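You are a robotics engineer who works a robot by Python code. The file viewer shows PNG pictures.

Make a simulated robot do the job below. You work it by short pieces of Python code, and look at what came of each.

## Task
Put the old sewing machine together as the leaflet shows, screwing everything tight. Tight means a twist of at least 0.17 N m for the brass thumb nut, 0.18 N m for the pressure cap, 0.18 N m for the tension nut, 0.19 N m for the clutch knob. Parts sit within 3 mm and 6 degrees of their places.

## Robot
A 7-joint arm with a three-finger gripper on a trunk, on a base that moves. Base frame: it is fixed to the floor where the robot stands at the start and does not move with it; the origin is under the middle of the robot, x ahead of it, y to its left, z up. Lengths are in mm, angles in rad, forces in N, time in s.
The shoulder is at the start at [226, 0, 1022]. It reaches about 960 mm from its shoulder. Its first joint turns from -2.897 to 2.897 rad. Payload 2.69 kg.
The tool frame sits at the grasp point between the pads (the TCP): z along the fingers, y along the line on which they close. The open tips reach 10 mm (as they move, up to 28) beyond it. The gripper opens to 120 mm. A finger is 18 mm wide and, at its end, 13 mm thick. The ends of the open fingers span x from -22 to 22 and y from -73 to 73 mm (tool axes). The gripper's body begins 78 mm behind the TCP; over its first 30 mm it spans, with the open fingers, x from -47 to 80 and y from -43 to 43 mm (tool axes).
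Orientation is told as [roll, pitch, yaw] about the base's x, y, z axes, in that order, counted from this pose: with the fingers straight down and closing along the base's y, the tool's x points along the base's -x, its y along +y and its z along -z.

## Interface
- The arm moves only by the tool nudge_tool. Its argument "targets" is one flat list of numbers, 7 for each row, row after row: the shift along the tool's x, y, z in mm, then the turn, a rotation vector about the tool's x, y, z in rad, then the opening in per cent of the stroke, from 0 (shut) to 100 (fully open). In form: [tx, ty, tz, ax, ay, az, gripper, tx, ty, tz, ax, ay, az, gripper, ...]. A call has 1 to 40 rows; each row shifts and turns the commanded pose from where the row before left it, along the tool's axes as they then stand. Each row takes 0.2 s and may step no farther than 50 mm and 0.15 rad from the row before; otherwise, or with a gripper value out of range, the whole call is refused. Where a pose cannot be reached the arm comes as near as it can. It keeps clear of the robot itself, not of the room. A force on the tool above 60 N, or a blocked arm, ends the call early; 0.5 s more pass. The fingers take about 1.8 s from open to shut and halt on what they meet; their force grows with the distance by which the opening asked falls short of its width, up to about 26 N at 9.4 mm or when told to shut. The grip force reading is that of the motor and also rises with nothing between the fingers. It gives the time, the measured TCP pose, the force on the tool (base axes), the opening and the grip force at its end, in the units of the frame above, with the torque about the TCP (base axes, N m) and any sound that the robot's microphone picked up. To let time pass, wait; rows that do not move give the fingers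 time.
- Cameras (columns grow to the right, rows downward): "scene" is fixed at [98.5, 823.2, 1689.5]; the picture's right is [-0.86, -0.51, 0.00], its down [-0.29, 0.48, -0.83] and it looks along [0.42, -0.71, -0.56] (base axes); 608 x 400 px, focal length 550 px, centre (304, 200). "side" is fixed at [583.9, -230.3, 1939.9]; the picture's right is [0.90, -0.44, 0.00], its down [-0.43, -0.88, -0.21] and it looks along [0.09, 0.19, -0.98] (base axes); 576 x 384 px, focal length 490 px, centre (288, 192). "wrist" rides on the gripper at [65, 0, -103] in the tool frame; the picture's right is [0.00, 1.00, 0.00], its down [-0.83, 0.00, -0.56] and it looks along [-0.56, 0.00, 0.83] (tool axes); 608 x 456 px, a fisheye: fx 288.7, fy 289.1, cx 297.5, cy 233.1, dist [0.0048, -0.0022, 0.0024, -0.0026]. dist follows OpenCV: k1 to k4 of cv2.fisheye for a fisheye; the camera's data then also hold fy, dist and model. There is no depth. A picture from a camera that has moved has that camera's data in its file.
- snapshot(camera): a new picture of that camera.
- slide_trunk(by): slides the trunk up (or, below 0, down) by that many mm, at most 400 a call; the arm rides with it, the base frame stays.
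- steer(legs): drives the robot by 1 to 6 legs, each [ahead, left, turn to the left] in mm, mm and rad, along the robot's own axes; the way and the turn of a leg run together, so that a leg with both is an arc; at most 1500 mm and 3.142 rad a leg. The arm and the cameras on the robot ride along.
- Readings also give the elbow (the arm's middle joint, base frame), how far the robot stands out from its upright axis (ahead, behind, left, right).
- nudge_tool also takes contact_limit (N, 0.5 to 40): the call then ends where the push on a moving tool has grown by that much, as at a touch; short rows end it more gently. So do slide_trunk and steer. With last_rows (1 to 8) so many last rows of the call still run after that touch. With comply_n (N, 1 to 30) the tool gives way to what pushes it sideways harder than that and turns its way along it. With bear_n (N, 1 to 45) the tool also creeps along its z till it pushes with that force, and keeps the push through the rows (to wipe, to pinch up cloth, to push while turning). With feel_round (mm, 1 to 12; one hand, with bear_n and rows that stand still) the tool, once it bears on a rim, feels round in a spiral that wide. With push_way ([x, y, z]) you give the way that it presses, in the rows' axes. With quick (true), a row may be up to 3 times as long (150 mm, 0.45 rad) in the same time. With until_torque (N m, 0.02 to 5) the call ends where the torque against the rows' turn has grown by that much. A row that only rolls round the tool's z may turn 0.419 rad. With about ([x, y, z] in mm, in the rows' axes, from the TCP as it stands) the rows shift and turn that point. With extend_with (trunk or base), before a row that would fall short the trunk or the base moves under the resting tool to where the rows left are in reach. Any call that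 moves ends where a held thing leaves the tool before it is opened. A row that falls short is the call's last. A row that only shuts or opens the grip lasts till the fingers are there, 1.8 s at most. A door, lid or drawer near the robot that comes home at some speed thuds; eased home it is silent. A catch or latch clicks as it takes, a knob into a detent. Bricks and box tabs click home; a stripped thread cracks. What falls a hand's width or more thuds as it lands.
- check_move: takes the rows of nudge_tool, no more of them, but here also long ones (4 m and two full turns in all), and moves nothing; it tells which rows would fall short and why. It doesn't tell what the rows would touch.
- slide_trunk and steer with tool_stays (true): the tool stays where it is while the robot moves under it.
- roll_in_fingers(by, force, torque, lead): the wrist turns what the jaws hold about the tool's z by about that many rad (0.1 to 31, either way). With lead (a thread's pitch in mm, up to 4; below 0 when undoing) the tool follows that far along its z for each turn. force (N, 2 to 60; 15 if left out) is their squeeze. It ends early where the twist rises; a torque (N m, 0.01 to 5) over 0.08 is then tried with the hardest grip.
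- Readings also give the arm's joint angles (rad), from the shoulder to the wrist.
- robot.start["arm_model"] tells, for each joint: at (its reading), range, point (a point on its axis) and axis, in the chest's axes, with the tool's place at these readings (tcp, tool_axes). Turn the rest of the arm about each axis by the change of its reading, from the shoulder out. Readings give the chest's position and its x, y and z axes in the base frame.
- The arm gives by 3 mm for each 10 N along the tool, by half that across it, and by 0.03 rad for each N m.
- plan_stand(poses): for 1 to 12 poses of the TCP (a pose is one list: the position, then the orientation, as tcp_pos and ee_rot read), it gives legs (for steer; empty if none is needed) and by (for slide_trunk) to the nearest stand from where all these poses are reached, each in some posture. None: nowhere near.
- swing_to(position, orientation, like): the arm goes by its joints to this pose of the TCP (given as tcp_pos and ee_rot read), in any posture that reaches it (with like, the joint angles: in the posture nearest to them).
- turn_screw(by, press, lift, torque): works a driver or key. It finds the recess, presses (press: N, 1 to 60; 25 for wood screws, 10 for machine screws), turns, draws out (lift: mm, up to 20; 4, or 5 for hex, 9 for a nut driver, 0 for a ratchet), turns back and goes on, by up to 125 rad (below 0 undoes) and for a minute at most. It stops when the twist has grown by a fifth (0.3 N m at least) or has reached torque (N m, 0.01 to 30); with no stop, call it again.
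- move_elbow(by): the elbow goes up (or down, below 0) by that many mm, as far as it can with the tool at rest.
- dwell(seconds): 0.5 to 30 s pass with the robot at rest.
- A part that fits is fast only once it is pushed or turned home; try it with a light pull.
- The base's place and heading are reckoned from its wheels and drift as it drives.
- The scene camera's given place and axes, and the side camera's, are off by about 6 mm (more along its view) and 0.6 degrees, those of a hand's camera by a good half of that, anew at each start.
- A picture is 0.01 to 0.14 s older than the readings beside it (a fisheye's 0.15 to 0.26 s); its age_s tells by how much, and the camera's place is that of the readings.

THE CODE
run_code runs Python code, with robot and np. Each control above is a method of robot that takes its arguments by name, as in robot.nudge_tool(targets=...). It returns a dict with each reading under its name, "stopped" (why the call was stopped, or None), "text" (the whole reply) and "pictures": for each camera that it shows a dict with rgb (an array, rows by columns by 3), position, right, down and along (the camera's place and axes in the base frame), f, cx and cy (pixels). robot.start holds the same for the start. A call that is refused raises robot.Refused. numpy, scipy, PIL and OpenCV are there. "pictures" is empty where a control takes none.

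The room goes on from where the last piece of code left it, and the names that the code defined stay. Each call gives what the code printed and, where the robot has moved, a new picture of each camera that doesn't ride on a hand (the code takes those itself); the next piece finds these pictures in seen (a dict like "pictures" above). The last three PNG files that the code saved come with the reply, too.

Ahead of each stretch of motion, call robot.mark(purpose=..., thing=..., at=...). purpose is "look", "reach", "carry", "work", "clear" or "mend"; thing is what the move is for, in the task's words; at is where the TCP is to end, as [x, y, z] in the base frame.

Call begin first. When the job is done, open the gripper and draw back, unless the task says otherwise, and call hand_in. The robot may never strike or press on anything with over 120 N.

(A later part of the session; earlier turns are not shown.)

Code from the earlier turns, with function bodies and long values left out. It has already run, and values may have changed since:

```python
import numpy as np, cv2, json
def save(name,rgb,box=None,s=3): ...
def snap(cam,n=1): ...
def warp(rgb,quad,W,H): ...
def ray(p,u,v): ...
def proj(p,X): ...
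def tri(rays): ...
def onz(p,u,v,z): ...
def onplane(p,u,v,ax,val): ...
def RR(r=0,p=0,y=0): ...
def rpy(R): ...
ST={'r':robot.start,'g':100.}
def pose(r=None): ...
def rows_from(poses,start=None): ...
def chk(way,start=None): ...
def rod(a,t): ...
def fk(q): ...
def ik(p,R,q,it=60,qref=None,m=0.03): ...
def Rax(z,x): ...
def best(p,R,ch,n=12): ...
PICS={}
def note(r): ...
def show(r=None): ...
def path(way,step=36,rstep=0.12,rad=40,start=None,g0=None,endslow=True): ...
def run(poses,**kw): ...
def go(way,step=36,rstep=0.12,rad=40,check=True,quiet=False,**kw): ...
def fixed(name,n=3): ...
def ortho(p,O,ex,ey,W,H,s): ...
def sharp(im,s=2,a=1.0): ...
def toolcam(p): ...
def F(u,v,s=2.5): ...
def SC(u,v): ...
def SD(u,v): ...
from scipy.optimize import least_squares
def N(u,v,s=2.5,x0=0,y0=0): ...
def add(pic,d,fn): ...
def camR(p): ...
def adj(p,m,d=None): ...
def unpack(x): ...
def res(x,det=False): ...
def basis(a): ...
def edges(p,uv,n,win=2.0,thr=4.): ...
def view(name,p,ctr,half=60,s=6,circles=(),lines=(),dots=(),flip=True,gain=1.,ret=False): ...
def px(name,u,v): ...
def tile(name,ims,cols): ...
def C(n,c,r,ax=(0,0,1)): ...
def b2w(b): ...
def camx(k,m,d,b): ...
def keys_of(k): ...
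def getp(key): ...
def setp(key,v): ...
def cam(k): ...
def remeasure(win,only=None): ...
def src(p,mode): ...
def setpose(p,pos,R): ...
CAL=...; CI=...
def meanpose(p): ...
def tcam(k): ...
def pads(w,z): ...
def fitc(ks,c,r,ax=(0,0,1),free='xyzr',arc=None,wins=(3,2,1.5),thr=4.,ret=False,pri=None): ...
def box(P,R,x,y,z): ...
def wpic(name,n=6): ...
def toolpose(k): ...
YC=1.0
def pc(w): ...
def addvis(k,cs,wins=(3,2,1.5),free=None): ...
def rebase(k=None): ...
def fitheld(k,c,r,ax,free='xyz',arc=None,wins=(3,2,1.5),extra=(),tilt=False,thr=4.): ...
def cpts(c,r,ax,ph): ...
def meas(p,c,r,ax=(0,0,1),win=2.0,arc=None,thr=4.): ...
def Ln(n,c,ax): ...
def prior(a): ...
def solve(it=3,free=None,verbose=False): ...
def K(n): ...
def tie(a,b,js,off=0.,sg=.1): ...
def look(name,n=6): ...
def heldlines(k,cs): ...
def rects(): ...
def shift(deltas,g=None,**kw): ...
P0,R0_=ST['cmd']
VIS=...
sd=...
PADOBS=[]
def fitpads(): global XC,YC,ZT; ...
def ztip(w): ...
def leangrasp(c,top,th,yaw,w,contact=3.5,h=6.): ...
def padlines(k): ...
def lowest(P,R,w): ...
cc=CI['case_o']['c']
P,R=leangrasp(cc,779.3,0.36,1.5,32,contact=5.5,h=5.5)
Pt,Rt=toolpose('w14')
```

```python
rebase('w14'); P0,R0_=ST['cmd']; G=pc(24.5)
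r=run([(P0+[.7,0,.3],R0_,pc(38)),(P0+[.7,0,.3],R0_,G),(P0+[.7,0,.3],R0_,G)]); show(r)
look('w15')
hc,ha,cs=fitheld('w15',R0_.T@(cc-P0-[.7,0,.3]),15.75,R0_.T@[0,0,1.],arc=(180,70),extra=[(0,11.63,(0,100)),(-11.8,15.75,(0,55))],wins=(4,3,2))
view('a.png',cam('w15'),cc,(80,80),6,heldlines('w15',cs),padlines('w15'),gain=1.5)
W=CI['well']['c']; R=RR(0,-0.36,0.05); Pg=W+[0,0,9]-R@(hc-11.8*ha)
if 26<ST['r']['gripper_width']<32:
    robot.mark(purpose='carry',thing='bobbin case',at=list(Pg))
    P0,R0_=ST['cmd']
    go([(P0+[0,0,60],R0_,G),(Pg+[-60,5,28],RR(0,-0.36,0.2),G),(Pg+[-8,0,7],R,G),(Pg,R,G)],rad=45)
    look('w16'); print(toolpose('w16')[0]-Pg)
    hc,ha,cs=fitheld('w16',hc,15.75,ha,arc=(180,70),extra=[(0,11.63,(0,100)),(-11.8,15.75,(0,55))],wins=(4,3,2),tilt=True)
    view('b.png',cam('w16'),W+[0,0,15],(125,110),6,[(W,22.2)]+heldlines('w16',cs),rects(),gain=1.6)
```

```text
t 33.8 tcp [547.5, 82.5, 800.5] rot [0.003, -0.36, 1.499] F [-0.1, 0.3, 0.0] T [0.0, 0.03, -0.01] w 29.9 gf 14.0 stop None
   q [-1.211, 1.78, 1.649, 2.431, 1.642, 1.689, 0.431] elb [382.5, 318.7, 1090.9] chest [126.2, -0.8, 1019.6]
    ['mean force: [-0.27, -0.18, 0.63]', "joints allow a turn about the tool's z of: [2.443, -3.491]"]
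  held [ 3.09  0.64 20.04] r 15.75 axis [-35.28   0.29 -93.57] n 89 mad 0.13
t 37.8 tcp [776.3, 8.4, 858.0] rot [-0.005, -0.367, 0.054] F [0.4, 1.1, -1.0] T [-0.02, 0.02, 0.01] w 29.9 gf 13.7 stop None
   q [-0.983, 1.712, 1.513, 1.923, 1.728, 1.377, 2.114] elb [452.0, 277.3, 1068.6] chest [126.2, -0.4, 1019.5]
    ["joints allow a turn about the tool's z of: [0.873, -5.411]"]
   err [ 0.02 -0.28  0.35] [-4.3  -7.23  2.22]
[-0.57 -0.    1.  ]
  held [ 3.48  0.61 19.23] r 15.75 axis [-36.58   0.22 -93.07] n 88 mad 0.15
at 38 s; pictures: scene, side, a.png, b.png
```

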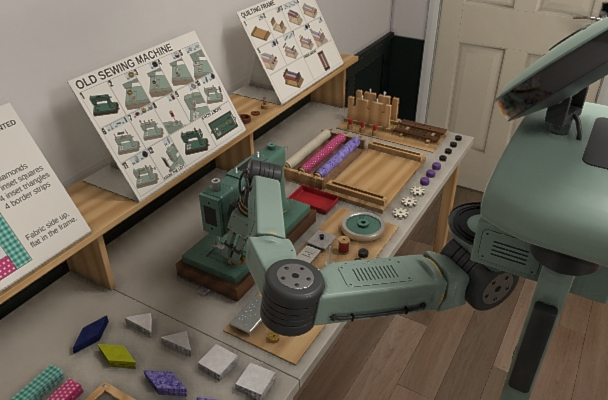

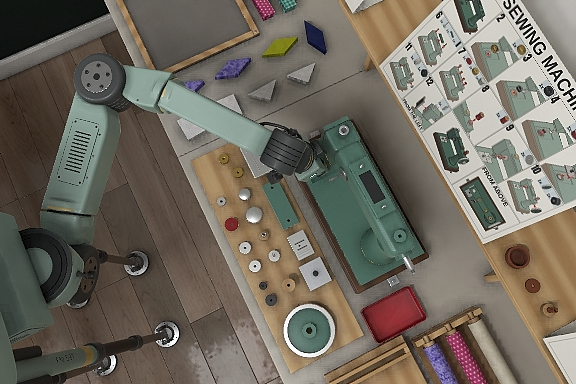

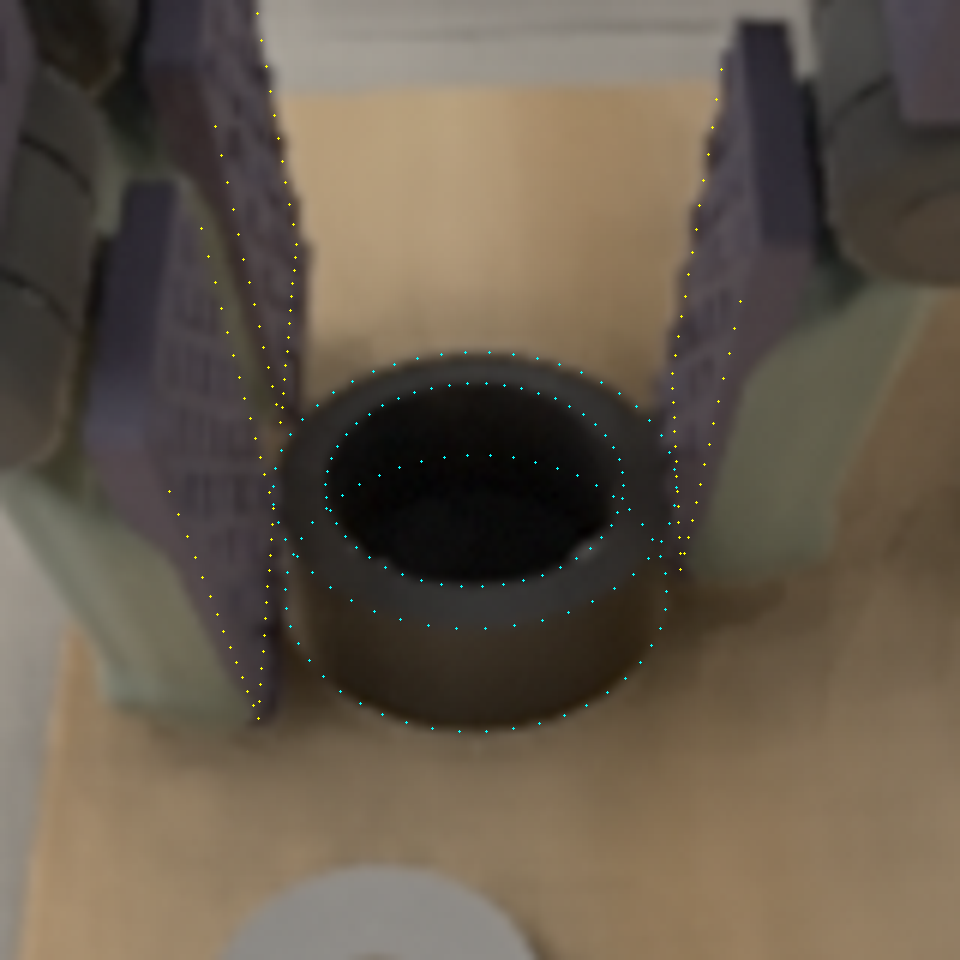

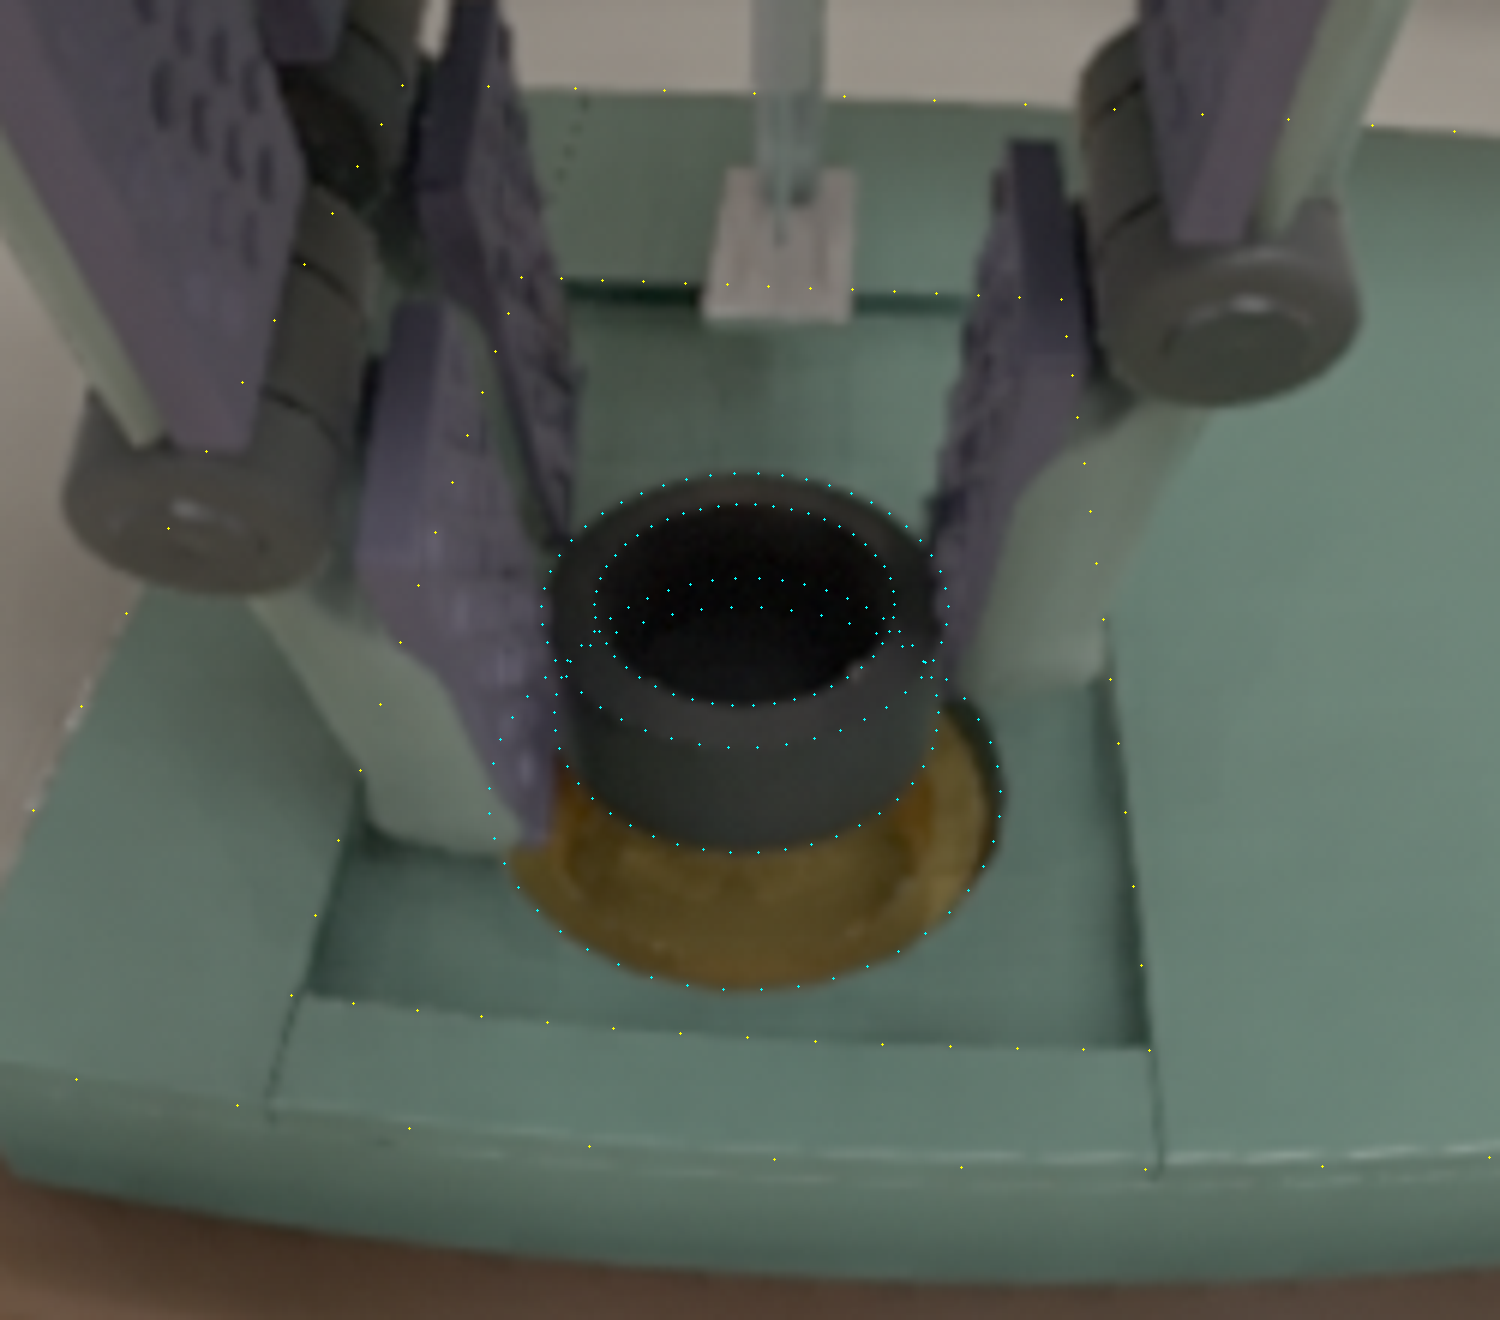

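```python
addvis('w16',[('well',(15,70)),('Lback',[(10,42),(-35,-5)]),('Lleft',(752,785)),('Lrecb',[(22,34),(-13,-3)]),('Lrecb2',[(22,34),(-13,-3)]),('Lrecr',(753,785)),('Lrecl',(753,765)),('Lrecf',(-20,40))],wins=(2.5,1.5))
c,a,cs3=fitheld(cam('w12'),CI['well']['c']+[0,0.7,-3.2],17.09,(0,0,1),free='xy',arc=(40,120),extra=[(0,21.5,(150,60))],wins=(3,2)); RC=c; print('race-well',RC-CI['well']['c'])
hc,ha,cs=fitheld('w16',[3.1,.64,20.0],15.75,ha,free='xy',arc=(180,70),extra=[(0,11.63,(0,100)),(-11.8,15.75,(0,55))])
Pt,Rt=toolpose('w16'); b=Pt+Rt@(hc-11.8*ha); e=b-RC; print('bottom-race top',e,Rt@ha*100,'lowest finger',lowest(Pt,Rt,30))
rebase('w16')
shift([(-e[0],-e[1],-3),(0,0,-2.5)]+[(0,0,-1.2)]*6,contact_limit=2.5)
look('w17'); print(ST['r']['text'].split('mean force')[1][:22])
addvis('w17',[('well',(15,70)),('Lback',[(10,42),(-35,-5)]),('Lleft',(752,785)),('Lrecb',[(22,34),(-13,-3)]),('Lrecb2',[(22,34),(-13,-3)]),('Lrecr',(753,785)),('Lrecl',(753,765)),('Lrecf',(-20,40))],wins=(4,2.5,1.5))
hc,ha,cs=fitheld('w17',hc,15.75,ha,free='xy',arc=(180,70),extra=[(0,11.63,(0,100)),(-11.8,15.75,(0,55))])
Pt,Rt=toolpose('w17'); b=Pt+Rt@(hc-11.8*ha); e=b-RC; print('bottom-race top',e,'lowest finger',lowest(Pt,Rt,30))
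view('a.png',cam('w17'),W+[0,0,10],(100,90),7,[(W,22.2),(RC,17.09)]+heldlines('w17',cs),rects(),gain=1.8)
```

```text
w16 d [-0.04  0.39  0.1  -0.11  0.12 -0.3 ] [('well', 35, 0.16), ('Lback', 35, 0.19), ('Lleft', 25, 0.27), ('Lrecb', 15, 0.12), ('Lrecb2', 14, 0.12), ('Lrecr', 25, 0.11), ('Lrecl', 10, 0.11), ('Lrecf', 40, 0.14)]
  held [780.96  10.34 813.81] r 17.09 axis [  0.   0. 100.] n 84 mad 0.22
race-well [ 0.56  0.85 -3.2 ]
  held [ 3.14  0.65 20.  ] r 15.75 axis [-36.58   0.22 -93.07] n 85 mad 0.21
bottom-race top [-1.17 -0.64 13.32] [ 0.75  0.8  99.99] lowest finger 826.9076764012124
t 40.1 tcp [777.6, 10.7, 851.4] rot [-0.006, -0.367, 0.055] F [-0.9, -0.7, 0.5] T [-0.02, 0.01, 0.01] w 29.9 gf 13.4 stop stopped in row 7: the force on the tool changed by as much as was asked; the commanded pose now lies on the row's line, as far along as the tool got
   q [-0.981, 1.703, 1.527, 1.923, 1.742, 1.367, 2.11] elb [452.4, 275.3, 1069.9] chest [126.2, -0.6, 1019.5]
    ["joints allow a turn about the tool's z of: [0.873, -5.411]", "stopped in row 7: the force on the tool changed by as much as was asked; the commanded pose now lies on the row's line, as far along as the tool got"]
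: [0.16, -1.4, 0.17]
t
w17 d [-0.56 -0.79 -0.24  0.39  0.66  0.49] [('well', 35, 0.15), ('Lback', 29, 0.17), ('Lleft', 26, 0.15), ('Lrecb', 15, 0.21), ('Lrecb2', 14, 0.11), ('Lrecr', 26, 0.11), ('Lrecl', 10, 0.09), ('Lrecf', 40, 0.15)]
  held [ 3.07  0.67 20.  ] r 15.75 axis [-36.58   0.22 -93.07] n 80 mad 0.22
bottom-race top [0.24 0.08 5.72] lowest finger 819.2959935861559
at 41 s; pictures: scene, side, a.png
```

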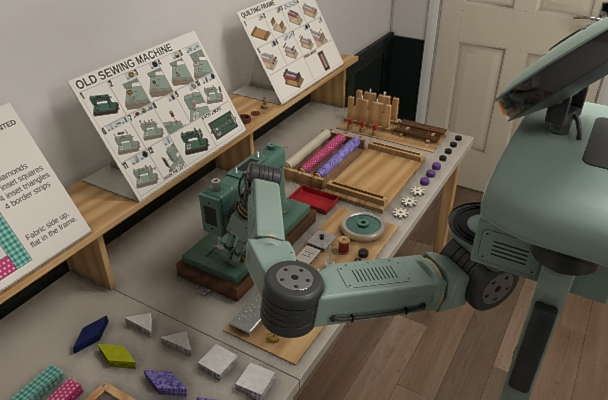

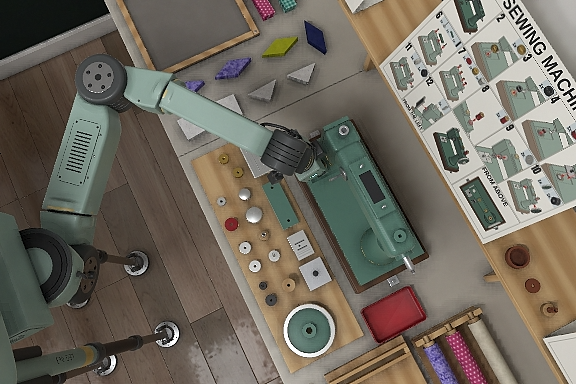

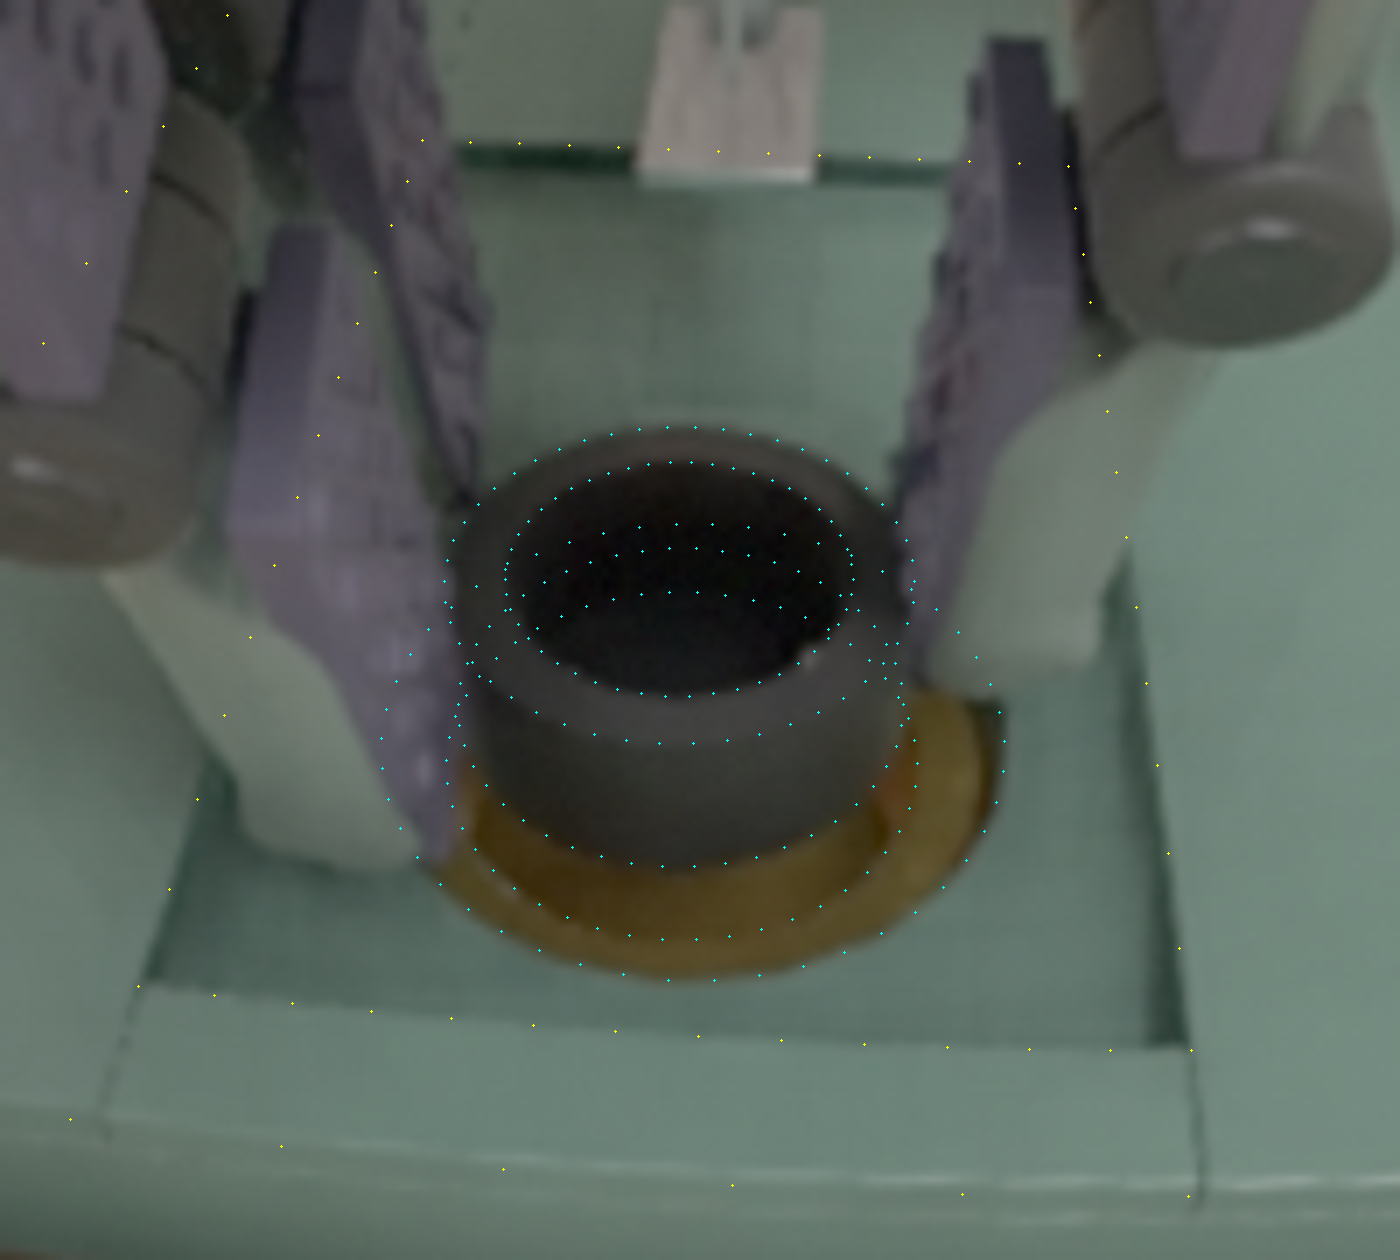

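```python
r=shift([(0,-.1,1.0,G),(0,0,0,pc(36)),(0,0,0,pc(36))])
look('w18')
view('a.png',cam('w18'),W+[0,0,10],(100,90),7,[(W,22.2),(RC+[0,0,1],15.9)],rects(),gain=1.8)
```

```text
t 41.5 tcp [775.8, 8.6, 852.7] rot [-0.001, -0.362, 0.049] F [-0.2, 1.9, -0.4] T [0.01, 0.0, -0.01] w 35.6 gf 0.1 stop None
   q [-0.979, 1.705, 1.527, 1.92, 1.738, 1.37, 2.117] elb [455.0, 277.1, 1069.0] chest [126.2, -0.5, 1019.5]
    ['mean force: [-0.03, -0.11, 0.02]', "joints allow a turn about the tool's z of: [0.873, -5.411]"]
at 42 s; pictures: scene, side, a.png
```

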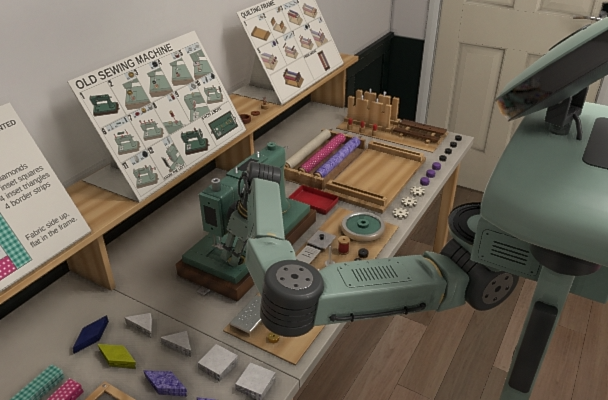

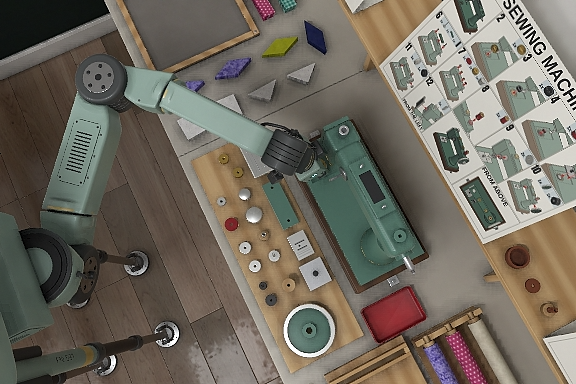

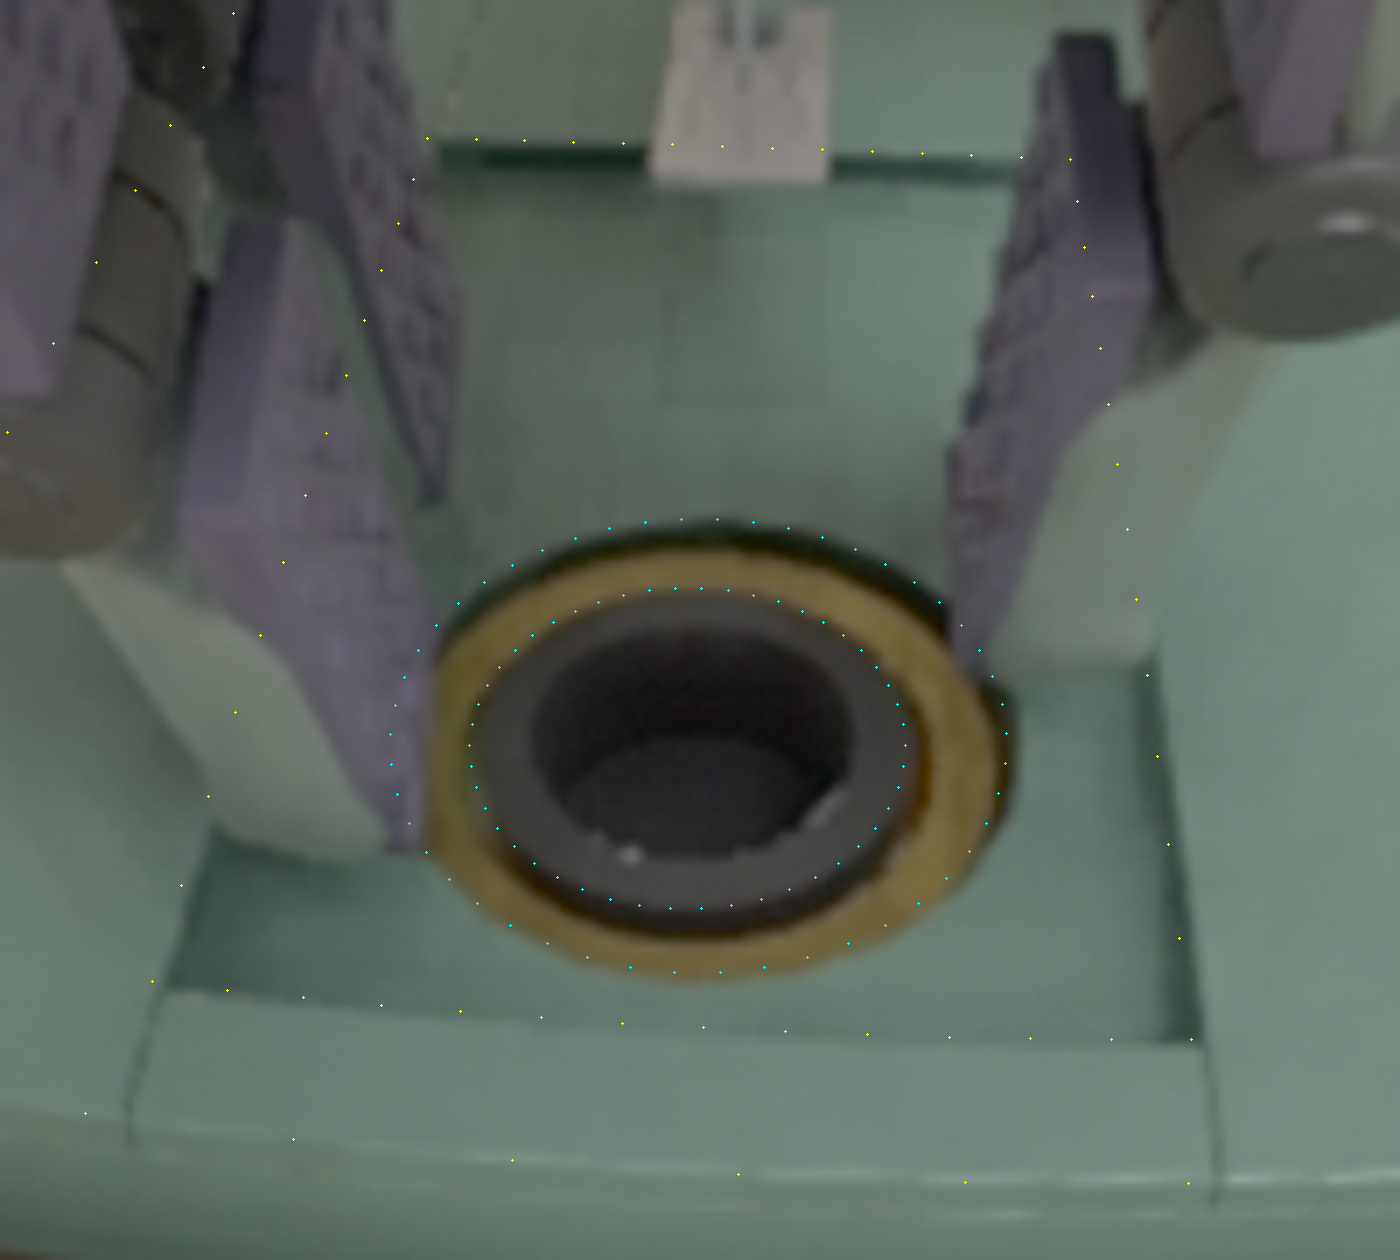

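```python
BEDV=[('Lleft',(752,785)),('Lback',[(10,42),(-35,-5)]),('Lrecb',[(22,34),(-13,-3)]),('Lrecb2',[(22,34),(-13,-3)]),('Lrecr',(753,785)),('Lrecl',(753,765)),('Lrecf',(-20,40))]
addvis('w18',[('well',[(15,70),(180,50)])]+BEDV,wins=(4,2.5,1.5))
remeasure(1.5); sd=solve(3,verbose=True); print(CAL['m']); fitpads(); W=CI['well']['c']; print(W)
CC,a,cs3=fitheld(cam('w18'),W+[0.5,0.7,-2],11.63,(0,0,1),arc=(0,100),extra=[(0,15.75,None)],wins=(3,2),tilt=True); print('case-well',CC-W)
bb=CI['bob_o']['c']; print(bb,CI['bob_b']['c'])
P,R=leangrasp(bb,bb[2],0.345,1.5,20,contact=4.7,h=6.3); print(P,lowest(P,R,30))
robot.mark(purpose='reach',thing='bobbin',at=list(P))
rebase('w18'); P0,R0_=ST['cmd']
go([(P0+[-25,0,38],R0_,pc(36)),(P+[15,0,75],RR(0,-0.345,1.35),pc(32)),(P+[0,0,22],R,pc(32)),(P+[0,0,5],R,pc(32))],rad=45)
look('w19')
view('a.png',cam('w19'),bb,(150,125),5,[(CI[n]['c'],CI[n]['r']) for n in ('bob_o','felt','nutB_o')],padlines('w19'),gain=1.5)
```

```text
w18 d [ 0.75  0.72 -0.47  1.01 -1.12  0.48] [('well', 60, 0.18), ('Lleft', 26, 0.13), ('Lback', 31, 0.23), ('Lrecb', 15, 0.13), ('Lrecb2', 15, 0.18), ('Lrecr', 26, 0.09), ('Lrecl', 10, 0.12), ('Lrecf', 40, 0.18)]
[('w4', 'slideknob', 2, 1.01)]
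[-2.92  0.61  2.18 -1.17  9.83 -2.85]
pads [-0.91  0.29 25.88  1.59] rms 0.34
[780.32   9.13 817.52]
  held [779.95  10.19 817.06] r 11.63 axis [ 0.97  0.53 99.99] n 111 mad 0.17
case-well [-0.36  1.06 -0.46]
[539.23  43.66 778.29] [539.2   43.65 767.34]
[539.31  40.65 799.02] 767.7483505441443
t 45.7 tcp [539.1, 38.5, 804.6] rot [-0.004, -0.343, 1.501] F [-0.3, -0.6, -0.7] T [-0.04, 0.01, -0.01] w 32.4 gf 0.2 stop None
   q [-1.086, 1.824, 1.653, 2.45, 1.574, 1.653, 0.291] elb [424.2, 296.0, 1110.4] chest [124.9, 0.4, 1020.4]
    ["joints allow a turn about the tool's z of: [2.618, -3.316]"]
   err [-0.21 -2.15  0.58] [-2.26 -3.62 -0.35]
at 46 s; pictures: scene, side, a.png
```

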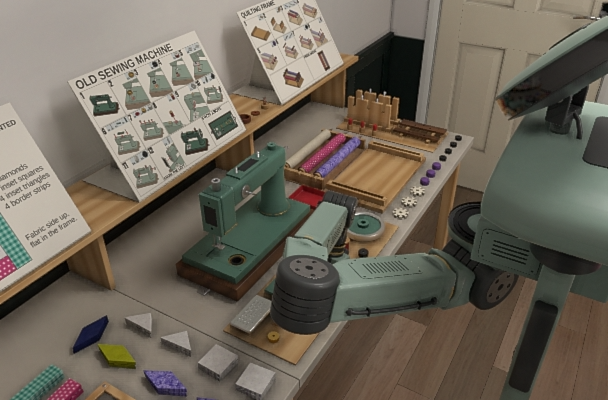

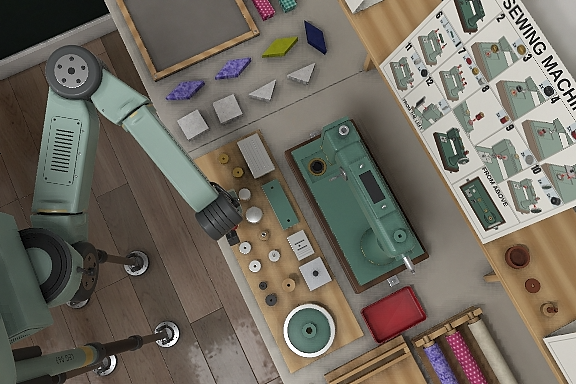

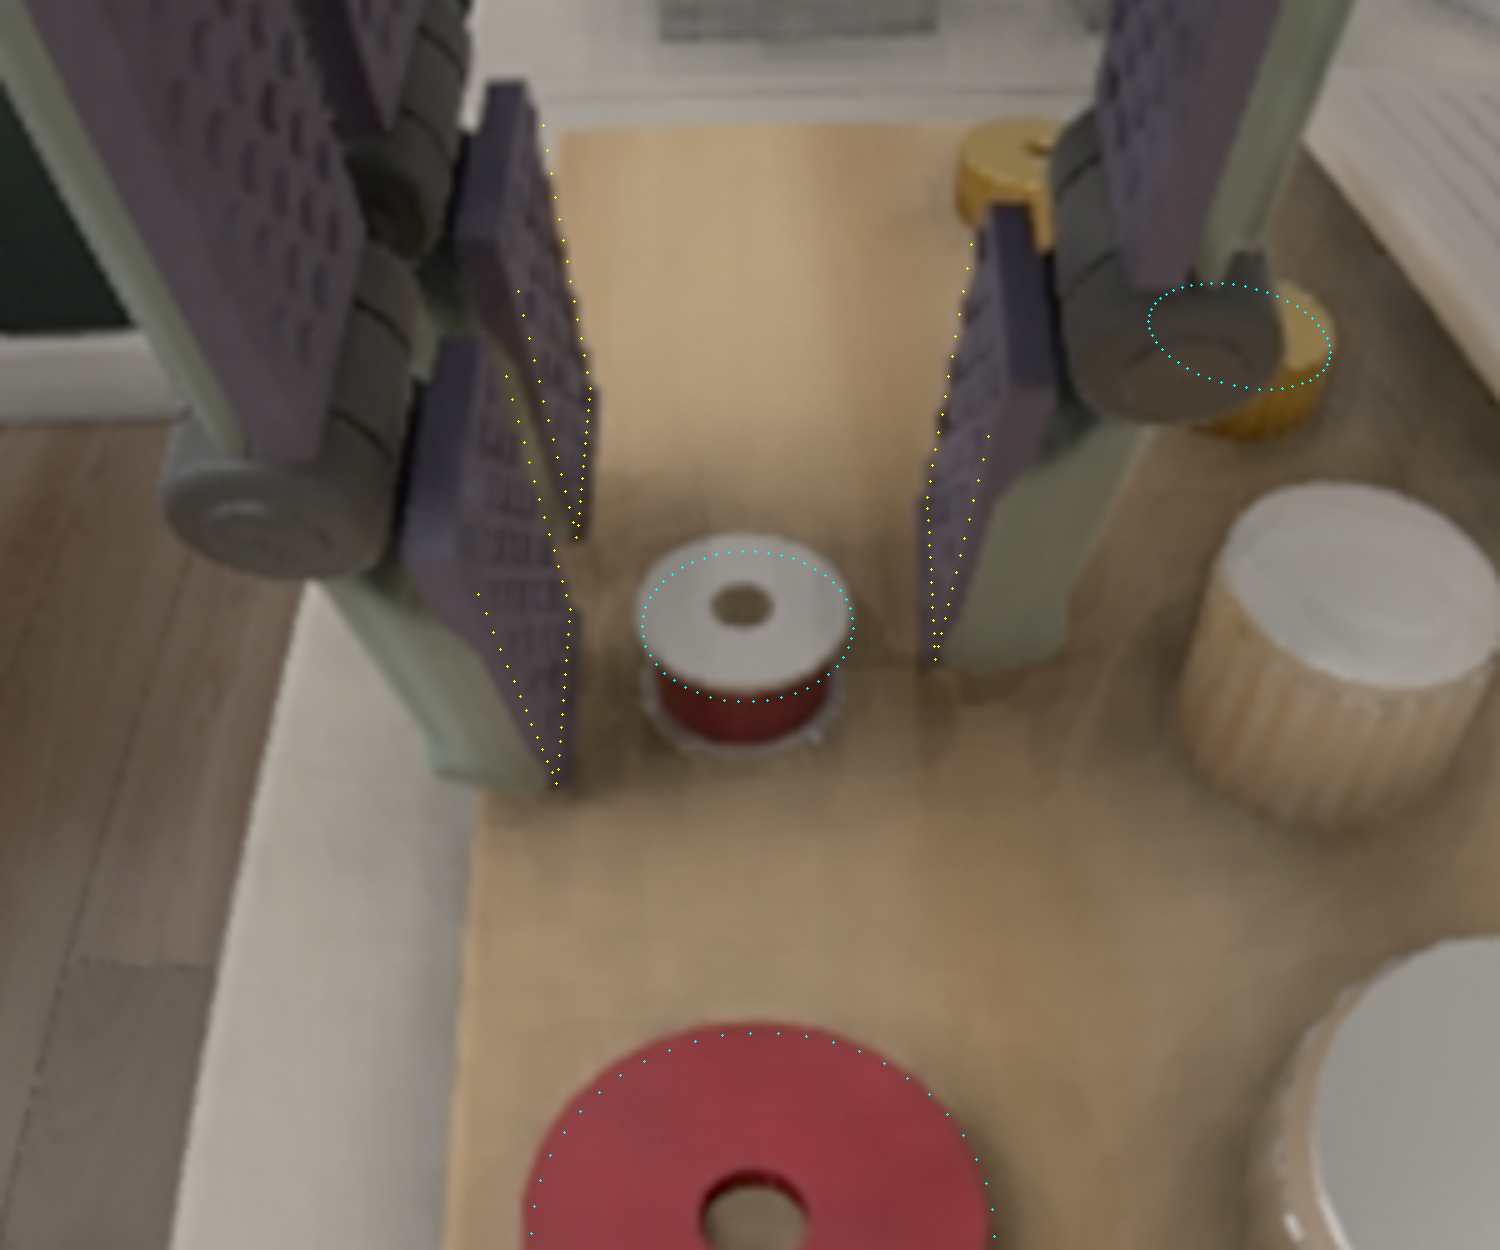

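```python
addvis('w19',['bob_o','bob_h',('bob_b',(0,45)),('felt',(180,85)),('nutB_o',(-70,35)) ],wins=(5,3,1.5))
sd=solve(2); bb=CI['bob_o']['c']; fitpads()
Pt,Rt=toolpose('w19'); P,R=leangrasp(bb,bb[2],0.345,1.5,20,contact=4.7,h=6.3); print(P-Pt,lowest(Pt,Rt,32),lowest(P,R,32),CI['bob_b']['c'])
rebase('w19'); d=P-Pt; G=pc(14)
r=shift([(d[0],d[1],d[2]*.6),(0,0,d[2]*.4,pc(28)),(0,0,0,G),(0,0,0,G)])
look('w20')
hc,ha,cs=fitheld('w20',Rt.T@(bb-P),10.25,Rt.T@[0,0,1.],arc=[(180,55),(0,55)],extra=[(0,3.03,None),(-11,10.25,(0,50))],wins=(4,3,2))
print('expected',Rt.T@(bb-P))
view('a.png',cam('w20'),bb,(70,70),8,heldlines('w20',cs),padlines('w20'),gain=1.5)
```

```text
w19 d [ 0.56  0.39 -1.84 -3.49 -0.34  0.82] [('bob_o', 55, 0.23), ('bob_h', 16, 0.13), ('bob_b', 12, 0.73), ('felt', 42, 0.09), ('nutB_o', 1, 1.08)]
pads [-0.83  0.25 25.86  1.6 ] rms 0.34
[-0.55  2.09 -3.32] 771.3707661881351 768.1106228121024 [539.07  43.55 767.94]
t 47.5 tcp [540.5, 41.0, 801.0] rot [-0.007, -0.343, 1.5] F [-0.5, -0.4, 0.3] T [0.0, 0.02, 0.02] w 20.3 gf 15.6 stop None
   q [-1.094, 1.822, 1.658, 2.452, 1.583, 1.649, 0.298] elb [416.4, 291.7, 1107.8] chest [125.0, 0.4, 1020.3]
    ['mean force: [-0.48, -0.49, 0.72]', "joints allow a turn about the tool's z of: [2.618, -3.316]"]
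  held [ 0.7   0.45 30.15] r 10.25 axis [-33.44  -0.65 -94.24] n 45 mad 0.27
expected [ 4.19  0.39 20.51]
at 48 s; pictures: scene, side, a.png
```

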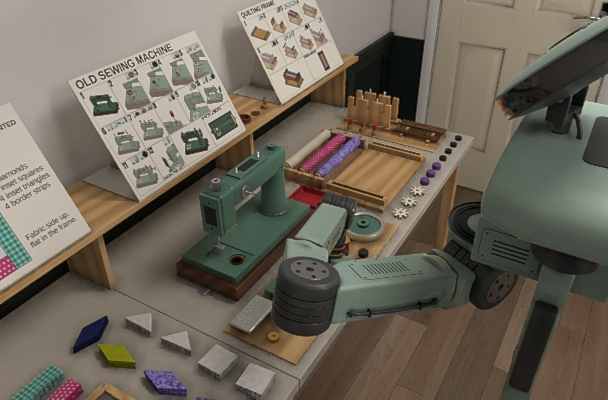

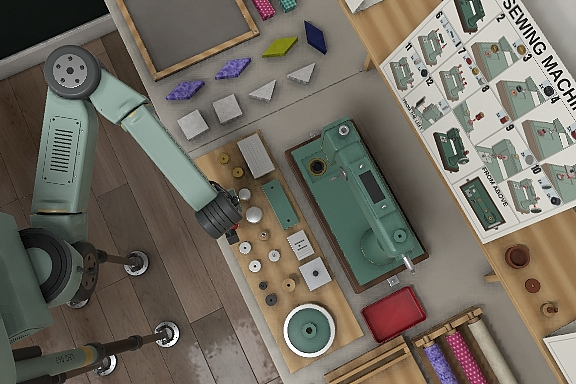

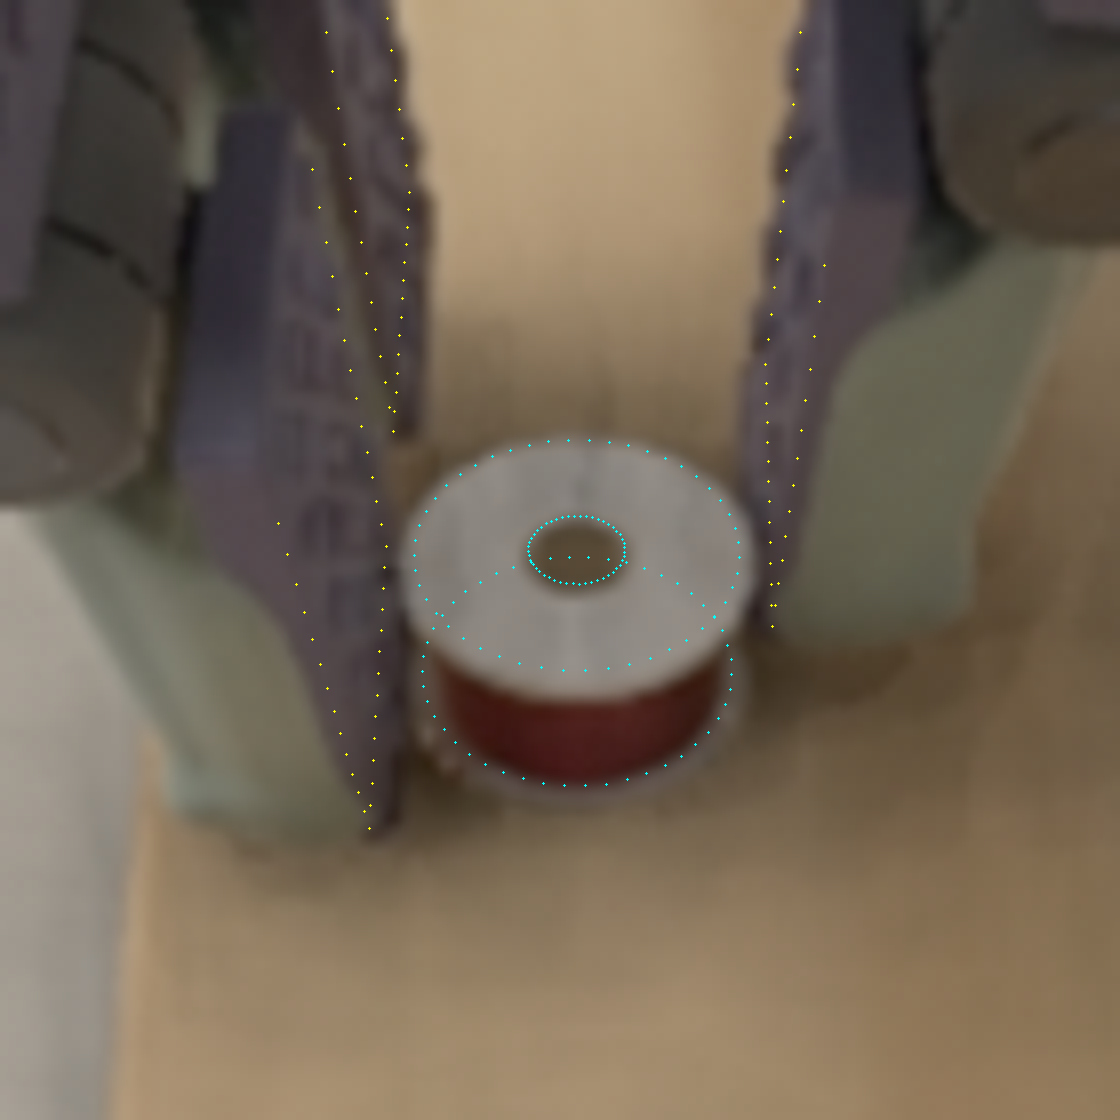

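```python
hc,ha,cs=fitheld('w20',[5.6,.4,20.8],10.25,Rt.T@[0,0,1.],arc=None,extra=[(0,3.03,None)],wins=(2.5,2,1.5))
addvis('w20',[('felt',(180,85))],wins=(5,3,1.5))
Pt,Rt=toolpose('w20'); print(Pt+Rt@hc,bb,lowest(Pt,Rt,20))
view('a.png',cam('w20'),bb,(70,70),8,heldlines('w20',cs+[(hc-11*ha,10.25,ha)]),padlines('w20'),gain=1.5)
```

```text
held [ 6.59  0.16 19.17] r 10.25 axis [-33.44  -0.65 -94.24] n 73 mad 0.21
w20 d [-0.57  0.07  0.43  0.14  0.5   0.12] [('felt', 42, 0.14)]
[539.78  41.78 780.84] [539.11  43.55 778.73] 770.4630610215403
at 48 s; pictures: a.png
```

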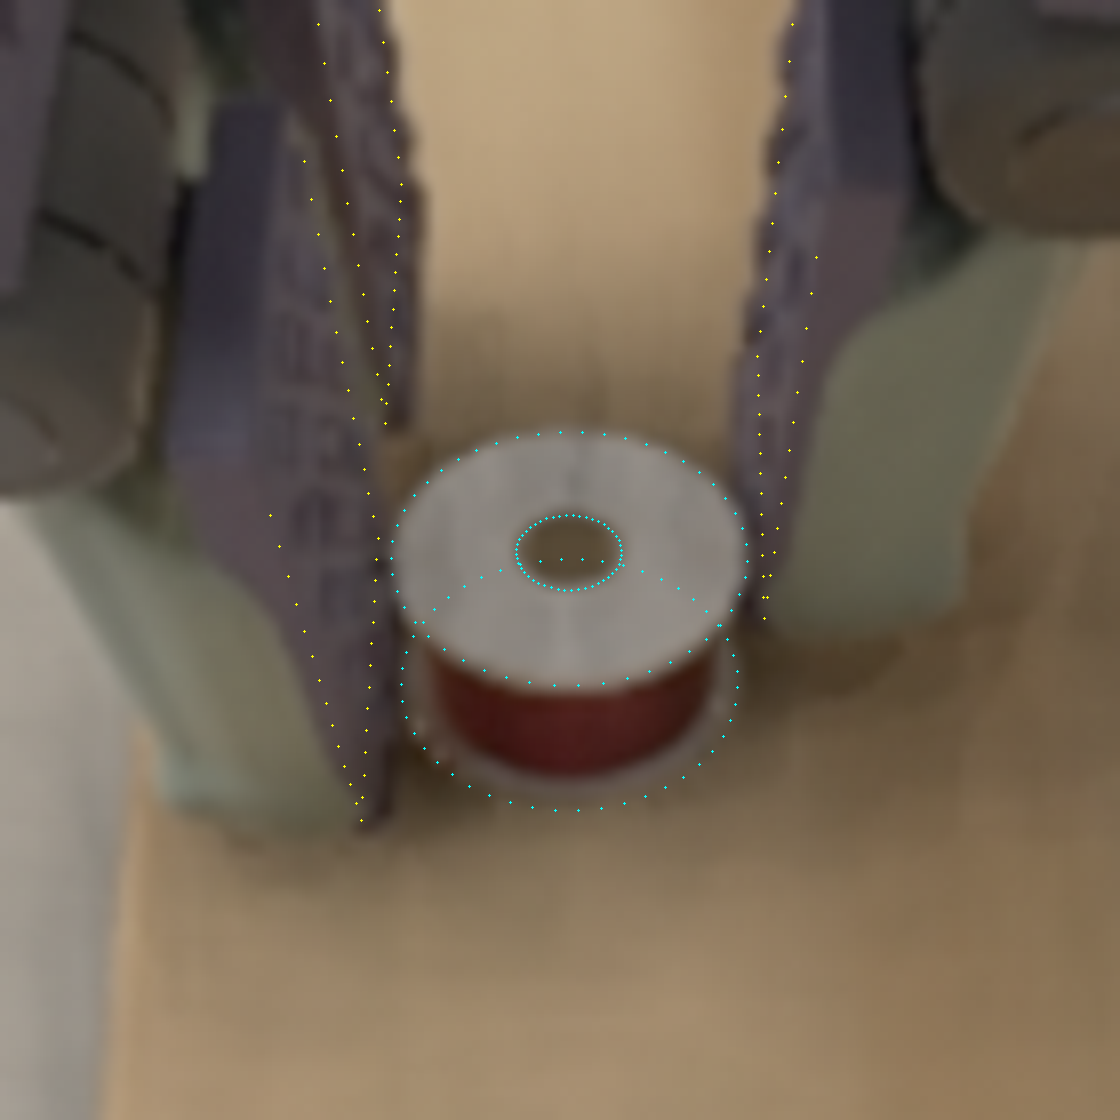

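```python
robot.mark(purpose='mend',thing='bobbin',at=list(ST['cmd'][0]+[0,-1,-2]))
z0=pose()[0]
shift([(0,0,0,pc(25))])
shift([(0,-.8,-.7)]+[(0,0,-.8)]*4,contact_limit=2.2)
shift([(0,0,.2,G),(0,0,0,G)])
look('w21')
hc,ha,cs=fitheld('w21',[5.6,.2,17.5],10.25,Rt.T@[0,0,1.],arc=None,extra=[(0,3.03,None)],wins=(4,3,2,1.5))
view('a.png',cam('w21'),bb,(70,70),8,heldlines('w21',cs+[(hc-10*ha,10.25,ha)]),padlines('w21'),gain=1.5)
```

```text
t 48.6 tcp [540.4, 41.0, 800.9] rot [-0.007, -0.343, 1.5] F [0.0, 0.2, -0.3] T [-0.03, 0.02, 0.02] w 24.3 gf 0.1 stop None
   q [-1.094, 1.822, 1.658, 2.452, 1.583, 1.649, 0.298] elb [416.4, 291.7, 1107.8] chest [125.0, 0.4, 1020.3]
    ['mean force: [0.09, 0.18, 0.14]', "joints allow a turn about the tool's z of: [2.618, -3.316]"]
t 49.6 tcp [540.3, 40.6, 800.9] rot [-0.007, -0.343, 1.5] F [0.2, 0.3, 0.0] T [-0.03, 0.0, 0.02] w 24.3 gf 0.0 stop stopped in row 2: the force on the tool changed by as much as was asked; the commanded pose now lies on the row's line, as far along as the tool got
   q [-1.094, 1.822, 1.658, 2.452, 1.583, 1.649, 0.298] elb [417.5, 290.6, 1108.7] chest [125.0, 0.4, 1020.3]
    ["joints allow a turn about the tool's z of: [2.618, -3.316]", "stopped in row 2: the force on the tool changed by as much as was asked; the commanded pose now lies on the row's line, as far along as the tool got"]
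t 50.5 tcp [540.3, 40.6, 800.9] rot [-0.007, -0.343, 1.5] F [-0.4, -0.4, 0.5] T [0.01, -0.03, 0.01] w 20.7 gf 15.3 stop None
   q [-1.094, 1.822, 1.658, 2.454, 1.583, 1.649, 0.297] elb [417.5, 290.6, 1108.7] chest [125.0, 0.4, 1020.3]
    ["joints allow a turn about the tool's z of: [2.618, -3.316]"]
  held [ 6.16  0.13 19.32] r 10.25 axis [-33.64  -0.59 -94.17] n 73 mad 0.18
at 51 s; pictures: scene, side, a.png
```

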